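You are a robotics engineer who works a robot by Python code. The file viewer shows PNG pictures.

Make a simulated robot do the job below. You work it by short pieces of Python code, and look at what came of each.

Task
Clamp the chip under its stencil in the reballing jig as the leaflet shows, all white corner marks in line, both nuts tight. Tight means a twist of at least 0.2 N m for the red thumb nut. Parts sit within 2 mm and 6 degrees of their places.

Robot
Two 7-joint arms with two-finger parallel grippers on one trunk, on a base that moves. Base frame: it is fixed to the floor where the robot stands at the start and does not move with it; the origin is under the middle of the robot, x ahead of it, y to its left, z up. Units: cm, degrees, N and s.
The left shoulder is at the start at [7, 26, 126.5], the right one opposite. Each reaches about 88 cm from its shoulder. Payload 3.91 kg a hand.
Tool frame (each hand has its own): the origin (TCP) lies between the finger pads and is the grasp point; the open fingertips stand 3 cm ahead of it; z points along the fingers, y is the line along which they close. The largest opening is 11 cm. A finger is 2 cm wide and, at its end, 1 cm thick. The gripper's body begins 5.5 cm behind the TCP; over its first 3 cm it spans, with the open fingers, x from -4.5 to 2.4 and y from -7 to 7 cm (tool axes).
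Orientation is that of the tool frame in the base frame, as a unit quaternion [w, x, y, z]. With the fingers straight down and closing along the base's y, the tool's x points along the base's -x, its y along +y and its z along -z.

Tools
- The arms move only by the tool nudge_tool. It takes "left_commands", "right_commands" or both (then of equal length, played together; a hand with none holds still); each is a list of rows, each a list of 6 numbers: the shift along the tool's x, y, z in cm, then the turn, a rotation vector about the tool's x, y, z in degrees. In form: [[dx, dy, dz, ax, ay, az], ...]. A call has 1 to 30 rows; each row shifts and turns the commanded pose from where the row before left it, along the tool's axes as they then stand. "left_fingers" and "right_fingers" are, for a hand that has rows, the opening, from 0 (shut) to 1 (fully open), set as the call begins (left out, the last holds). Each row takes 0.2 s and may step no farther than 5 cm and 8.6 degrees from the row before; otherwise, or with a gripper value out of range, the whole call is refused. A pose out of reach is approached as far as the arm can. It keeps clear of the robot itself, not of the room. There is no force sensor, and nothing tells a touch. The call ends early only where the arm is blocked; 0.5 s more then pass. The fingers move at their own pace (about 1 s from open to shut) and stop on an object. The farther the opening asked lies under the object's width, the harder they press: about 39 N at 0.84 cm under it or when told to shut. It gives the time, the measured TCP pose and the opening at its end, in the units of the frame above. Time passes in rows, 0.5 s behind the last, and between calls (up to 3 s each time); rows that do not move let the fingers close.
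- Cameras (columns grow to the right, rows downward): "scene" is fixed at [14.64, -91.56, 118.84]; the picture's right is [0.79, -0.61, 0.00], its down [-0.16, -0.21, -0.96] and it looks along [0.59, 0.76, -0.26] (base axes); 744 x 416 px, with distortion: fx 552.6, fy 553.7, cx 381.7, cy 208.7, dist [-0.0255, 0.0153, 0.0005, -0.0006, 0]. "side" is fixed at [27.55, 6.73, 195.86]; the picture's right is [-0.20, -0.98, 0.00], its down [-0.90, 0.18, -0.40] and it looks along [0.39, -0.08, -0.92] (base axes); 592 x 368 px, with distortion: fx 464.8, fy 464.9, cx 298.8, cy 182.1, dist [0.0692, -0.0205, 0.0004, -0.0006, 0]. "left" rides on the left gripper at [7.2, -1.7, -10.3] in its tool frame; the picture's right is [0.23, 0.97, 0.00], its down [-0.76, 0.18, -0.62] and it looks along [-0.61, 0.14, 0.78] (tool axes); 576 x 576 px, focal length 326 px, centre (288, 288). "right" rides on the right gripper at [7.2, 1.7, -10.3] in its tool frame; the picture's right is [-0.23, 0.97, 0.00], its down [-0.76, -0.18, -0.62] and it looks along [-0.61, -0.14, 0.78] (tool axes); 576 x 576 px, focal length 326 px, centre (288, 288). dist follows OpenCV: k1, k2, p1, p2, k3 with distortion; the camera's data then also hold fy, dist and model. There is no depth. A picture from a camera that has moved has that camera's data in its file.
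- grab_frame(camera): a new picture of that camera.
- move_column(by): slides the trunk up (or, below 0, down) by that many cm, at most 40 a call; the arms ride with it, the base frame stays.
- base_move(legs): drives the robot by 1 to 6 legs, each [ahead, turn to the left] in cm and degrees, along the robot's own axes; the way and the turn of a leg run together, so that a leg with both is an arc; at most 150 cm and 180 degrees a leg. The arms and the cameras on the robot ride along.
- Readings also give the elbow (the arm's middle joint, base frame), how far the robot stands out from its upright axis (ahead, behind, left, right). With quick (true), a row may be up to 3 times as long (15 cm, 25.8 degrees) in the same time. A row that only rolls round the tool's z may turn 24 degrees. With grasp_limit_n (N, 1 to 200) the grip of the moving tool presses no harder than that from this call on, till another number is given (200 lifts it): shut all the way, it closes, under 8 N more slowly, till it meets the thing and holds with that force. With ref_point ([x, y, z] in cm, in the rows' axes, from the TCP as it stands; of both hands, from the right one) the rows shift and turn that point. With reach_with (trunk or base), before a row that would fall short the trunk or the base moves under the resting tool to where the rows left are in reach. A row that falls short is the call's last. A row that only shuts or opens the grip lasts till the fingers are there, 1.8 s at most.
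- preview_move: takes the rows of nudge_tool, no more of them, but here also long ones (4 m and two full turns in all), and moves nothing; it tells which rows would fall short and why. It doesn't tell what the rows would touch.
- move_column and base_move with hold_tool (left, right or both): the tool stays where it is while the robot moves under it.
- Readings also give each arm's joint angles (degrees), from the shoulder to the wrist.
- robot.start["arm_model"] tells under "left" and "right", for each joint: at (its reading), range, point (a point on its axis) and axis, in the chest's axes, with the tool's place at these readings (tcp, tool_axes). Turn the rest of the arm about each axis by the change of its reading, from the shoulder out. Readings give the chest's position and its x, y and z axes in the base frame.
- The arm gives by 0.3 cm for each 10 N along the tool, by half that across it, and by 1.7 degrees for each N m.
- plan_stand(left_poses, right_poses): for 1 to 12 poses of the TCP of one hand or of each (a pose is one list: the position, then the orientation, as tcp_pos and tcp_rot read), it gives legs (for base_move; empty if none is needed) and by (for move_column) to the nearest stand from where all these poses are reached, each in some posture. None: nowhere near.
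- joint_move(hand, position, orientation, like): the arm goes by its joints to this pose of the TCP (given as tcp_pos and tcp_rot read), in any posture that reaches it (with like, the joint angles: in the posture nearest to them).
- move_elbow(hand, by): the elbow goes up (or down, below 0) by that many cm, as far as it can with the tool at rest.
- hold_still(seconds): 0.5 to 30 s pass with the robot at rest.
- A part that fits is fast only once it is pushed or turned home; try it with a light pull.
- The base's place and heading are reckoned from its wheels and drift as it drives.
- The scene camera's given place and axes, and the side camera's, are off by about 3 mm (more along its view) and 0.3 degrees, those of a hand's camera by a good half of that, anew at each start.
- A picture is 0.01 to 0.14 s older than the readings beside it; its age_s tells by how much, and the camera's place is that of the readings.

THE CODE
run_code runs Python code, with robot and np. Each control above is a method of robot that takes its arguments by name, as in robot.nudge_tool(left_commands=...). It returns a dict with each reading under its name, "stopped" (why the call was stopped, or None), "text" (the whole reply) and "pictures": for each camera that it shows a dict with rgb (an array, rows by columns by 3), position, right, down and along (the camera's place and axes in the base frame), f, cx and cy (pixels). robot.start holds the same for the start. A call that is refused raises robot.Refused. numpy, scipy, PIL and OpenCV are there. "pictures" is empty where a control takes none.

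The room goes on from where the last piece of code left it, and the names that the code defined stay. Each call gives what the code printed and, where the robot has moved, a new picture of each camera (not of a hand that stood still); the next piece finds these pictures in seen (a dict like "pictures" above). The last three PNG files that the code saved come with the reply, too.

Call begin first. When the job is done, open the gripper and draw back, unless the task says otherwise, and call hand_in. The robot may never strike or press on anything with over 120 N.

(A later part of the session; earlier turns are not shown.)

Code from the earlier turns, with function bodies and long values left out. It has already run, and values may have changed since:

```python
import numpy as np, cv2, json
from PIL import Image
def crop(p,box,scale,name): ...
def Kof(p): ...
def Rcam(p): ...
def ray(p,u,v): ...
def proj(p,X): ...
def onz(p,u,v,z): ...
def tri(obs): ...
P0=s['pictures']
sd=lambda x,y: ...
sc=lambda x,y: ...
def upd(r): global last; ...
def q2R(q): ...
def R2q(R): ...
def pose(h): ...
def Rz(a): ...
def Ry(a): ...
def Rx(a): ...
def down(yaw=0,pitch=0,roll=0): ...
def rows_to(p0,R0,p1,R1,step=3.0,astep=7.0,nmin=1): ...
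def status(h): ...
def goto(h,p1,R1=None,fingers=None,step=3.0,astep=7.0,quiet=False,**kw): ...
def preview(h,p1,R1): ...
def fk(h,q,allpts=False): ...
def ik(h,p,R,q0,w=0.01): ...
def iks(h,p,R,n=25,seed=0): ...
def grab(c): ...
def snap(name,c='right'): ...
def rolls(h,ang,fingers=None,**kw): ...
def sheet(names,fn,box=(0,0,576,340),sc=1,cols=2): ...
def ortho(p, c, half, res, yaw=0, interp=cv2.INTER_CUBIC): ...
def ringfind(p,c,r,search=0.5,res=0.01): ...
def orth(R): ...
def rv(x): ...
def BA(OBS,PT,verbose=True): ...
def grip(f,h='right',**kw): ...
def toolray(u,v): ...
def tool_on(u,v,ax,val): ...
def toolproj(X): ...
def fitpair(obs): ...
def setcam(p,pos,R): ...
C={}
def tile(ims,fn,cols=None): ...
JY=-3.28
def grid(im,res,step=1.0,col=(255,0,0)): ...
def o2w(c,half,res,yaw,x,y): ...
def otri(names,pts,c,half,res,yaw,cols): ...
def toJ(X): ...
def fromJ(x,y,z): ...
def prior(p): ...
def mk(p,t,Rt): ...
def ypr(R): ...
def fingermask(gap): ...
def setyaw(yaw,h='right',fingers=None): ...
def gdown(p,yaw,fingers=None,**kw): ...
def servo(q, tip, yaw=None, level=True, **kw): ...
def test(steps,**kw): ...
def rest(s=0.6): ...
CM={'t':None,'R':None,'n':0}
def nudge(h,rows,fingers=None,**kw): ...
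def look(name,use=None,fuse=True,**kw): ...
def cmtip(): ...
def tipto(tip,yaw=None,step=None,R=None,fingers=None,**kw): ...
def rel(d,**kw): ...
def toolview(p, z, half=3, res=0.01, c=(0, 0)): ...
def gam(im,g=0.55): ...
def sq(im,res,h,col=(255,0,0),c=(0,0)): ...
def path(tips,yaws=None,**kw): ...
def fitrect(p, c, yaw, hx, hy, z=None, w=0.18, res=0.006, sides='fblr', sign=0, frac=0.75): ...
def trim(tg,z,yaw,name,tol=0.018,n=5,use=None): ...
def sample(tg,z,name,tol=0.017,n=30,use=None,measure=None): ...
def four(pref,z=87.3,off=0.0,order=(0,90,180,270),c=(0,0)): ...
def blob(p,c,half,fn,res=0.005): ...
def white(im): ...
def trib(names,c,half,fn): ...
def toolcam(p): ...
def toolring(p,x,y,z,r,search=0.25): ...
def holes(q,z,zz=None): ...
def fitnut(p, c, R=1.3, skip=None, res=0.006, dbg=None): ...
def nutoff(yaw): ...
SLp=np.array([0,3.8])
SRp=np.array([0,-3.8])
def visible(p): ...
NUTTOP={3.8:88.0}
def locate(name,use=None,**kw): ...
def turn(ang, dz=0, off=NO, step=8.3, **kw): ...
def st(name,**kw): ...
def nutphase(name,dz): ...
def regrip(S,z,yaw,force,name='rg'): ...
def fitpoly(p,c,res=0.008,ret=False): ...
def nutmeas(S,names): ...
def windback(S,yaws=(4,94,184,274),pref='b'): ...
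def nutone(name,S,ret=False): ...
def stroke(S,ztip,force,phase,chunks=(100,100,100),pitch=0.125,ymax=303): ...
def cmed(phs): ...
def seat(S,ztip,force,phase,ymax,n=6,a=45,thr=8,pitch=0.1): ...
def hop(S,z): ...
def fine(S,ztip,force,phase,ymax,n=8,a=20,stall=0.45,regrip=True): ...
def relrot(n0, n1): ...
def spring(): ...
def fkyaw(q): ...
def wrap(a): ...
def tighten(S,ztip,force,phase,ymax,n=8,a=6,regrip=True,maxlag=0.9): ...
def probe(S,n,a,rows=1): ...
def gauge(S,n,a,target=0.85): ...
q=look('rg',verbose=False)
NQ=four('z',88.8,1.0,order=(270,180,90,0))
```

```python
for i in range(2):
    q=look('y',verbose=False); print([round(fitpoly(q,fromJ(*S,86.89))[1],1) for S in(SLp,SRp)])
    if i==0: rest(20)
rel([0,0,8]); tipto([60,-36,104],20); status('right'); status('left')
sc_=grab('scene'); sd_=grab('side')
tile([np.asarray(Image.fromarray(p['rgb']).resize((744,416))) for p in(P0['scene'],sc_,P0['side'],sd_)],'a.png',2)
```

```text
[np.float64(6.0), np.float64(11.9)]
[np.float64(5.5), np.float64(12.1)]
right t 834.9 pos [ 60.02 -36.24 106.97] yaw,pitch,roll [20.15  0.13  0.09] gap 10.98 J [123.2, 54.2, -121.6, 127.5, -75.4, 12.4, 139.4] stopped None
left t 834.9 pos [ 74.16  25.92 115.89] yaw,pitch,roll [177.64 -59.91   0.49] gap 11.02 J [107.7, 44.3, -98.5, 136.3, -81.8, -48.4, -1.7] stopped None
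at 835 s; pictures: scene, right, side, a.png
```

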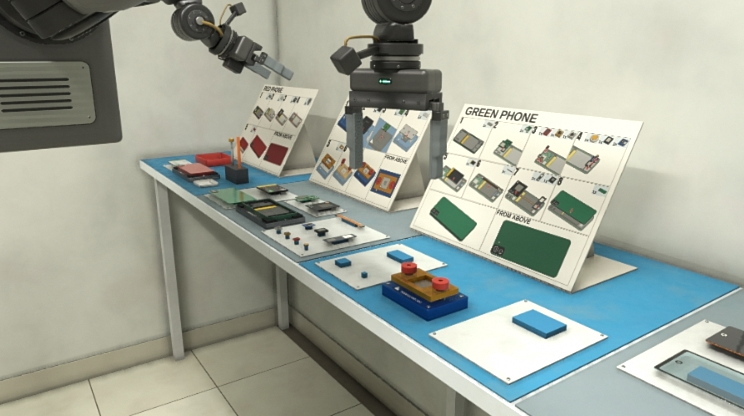

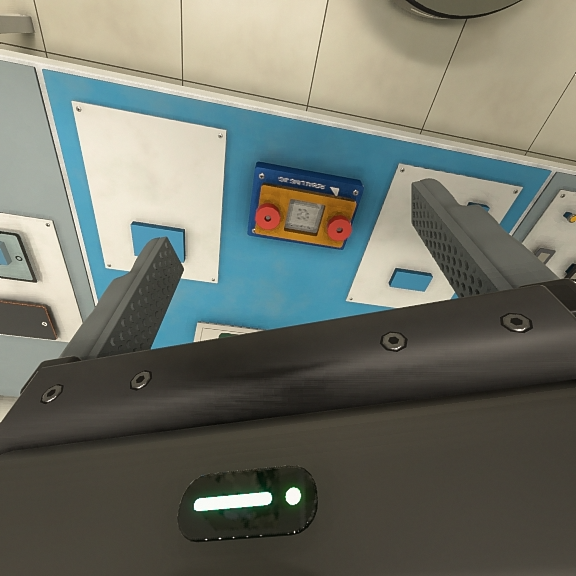

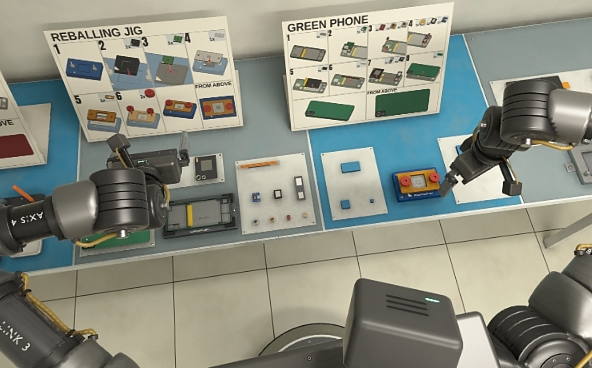

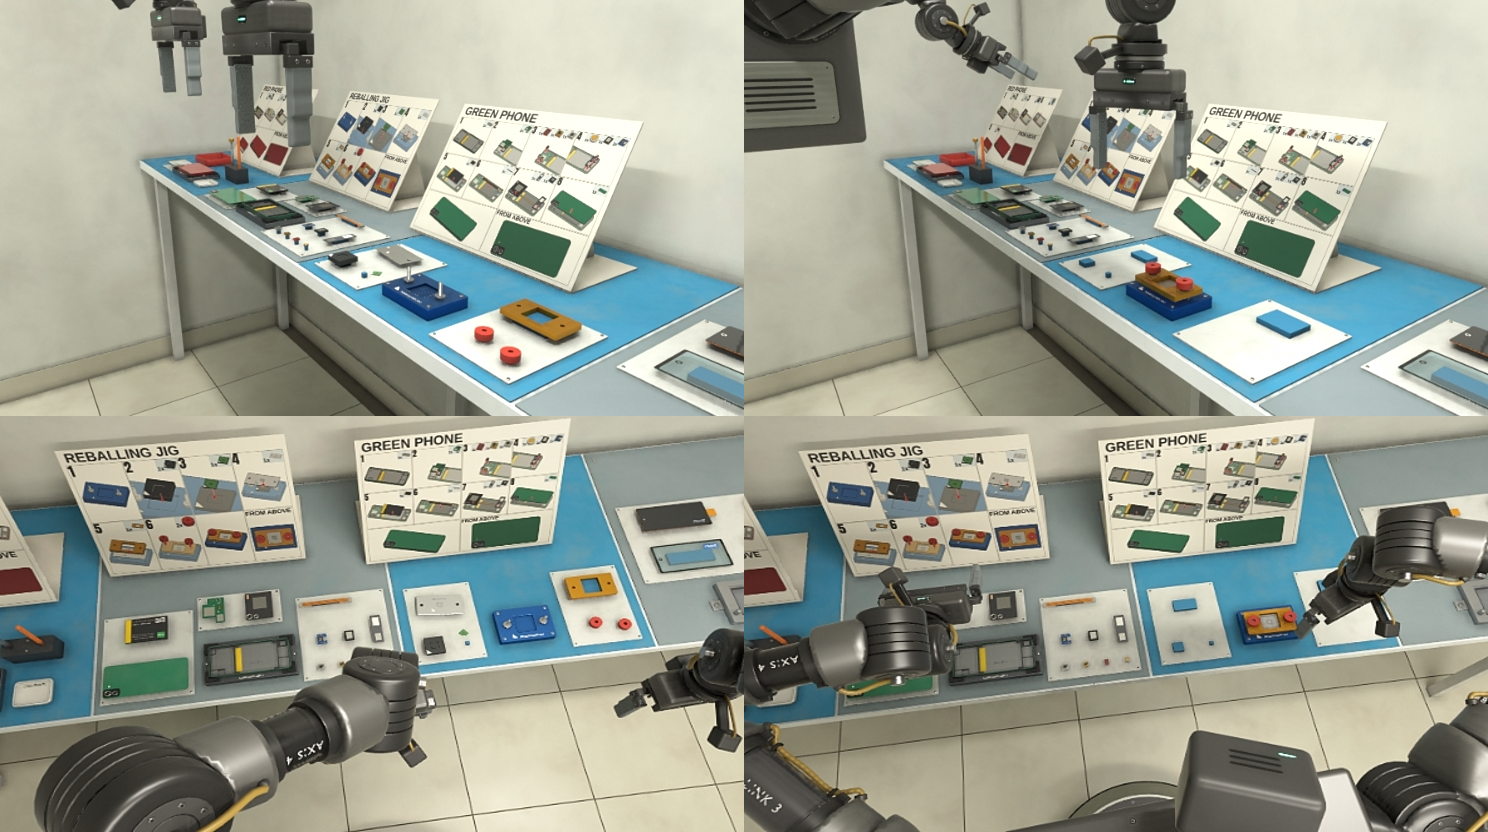

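Request:
hand_in()

```text
Handed in.
```

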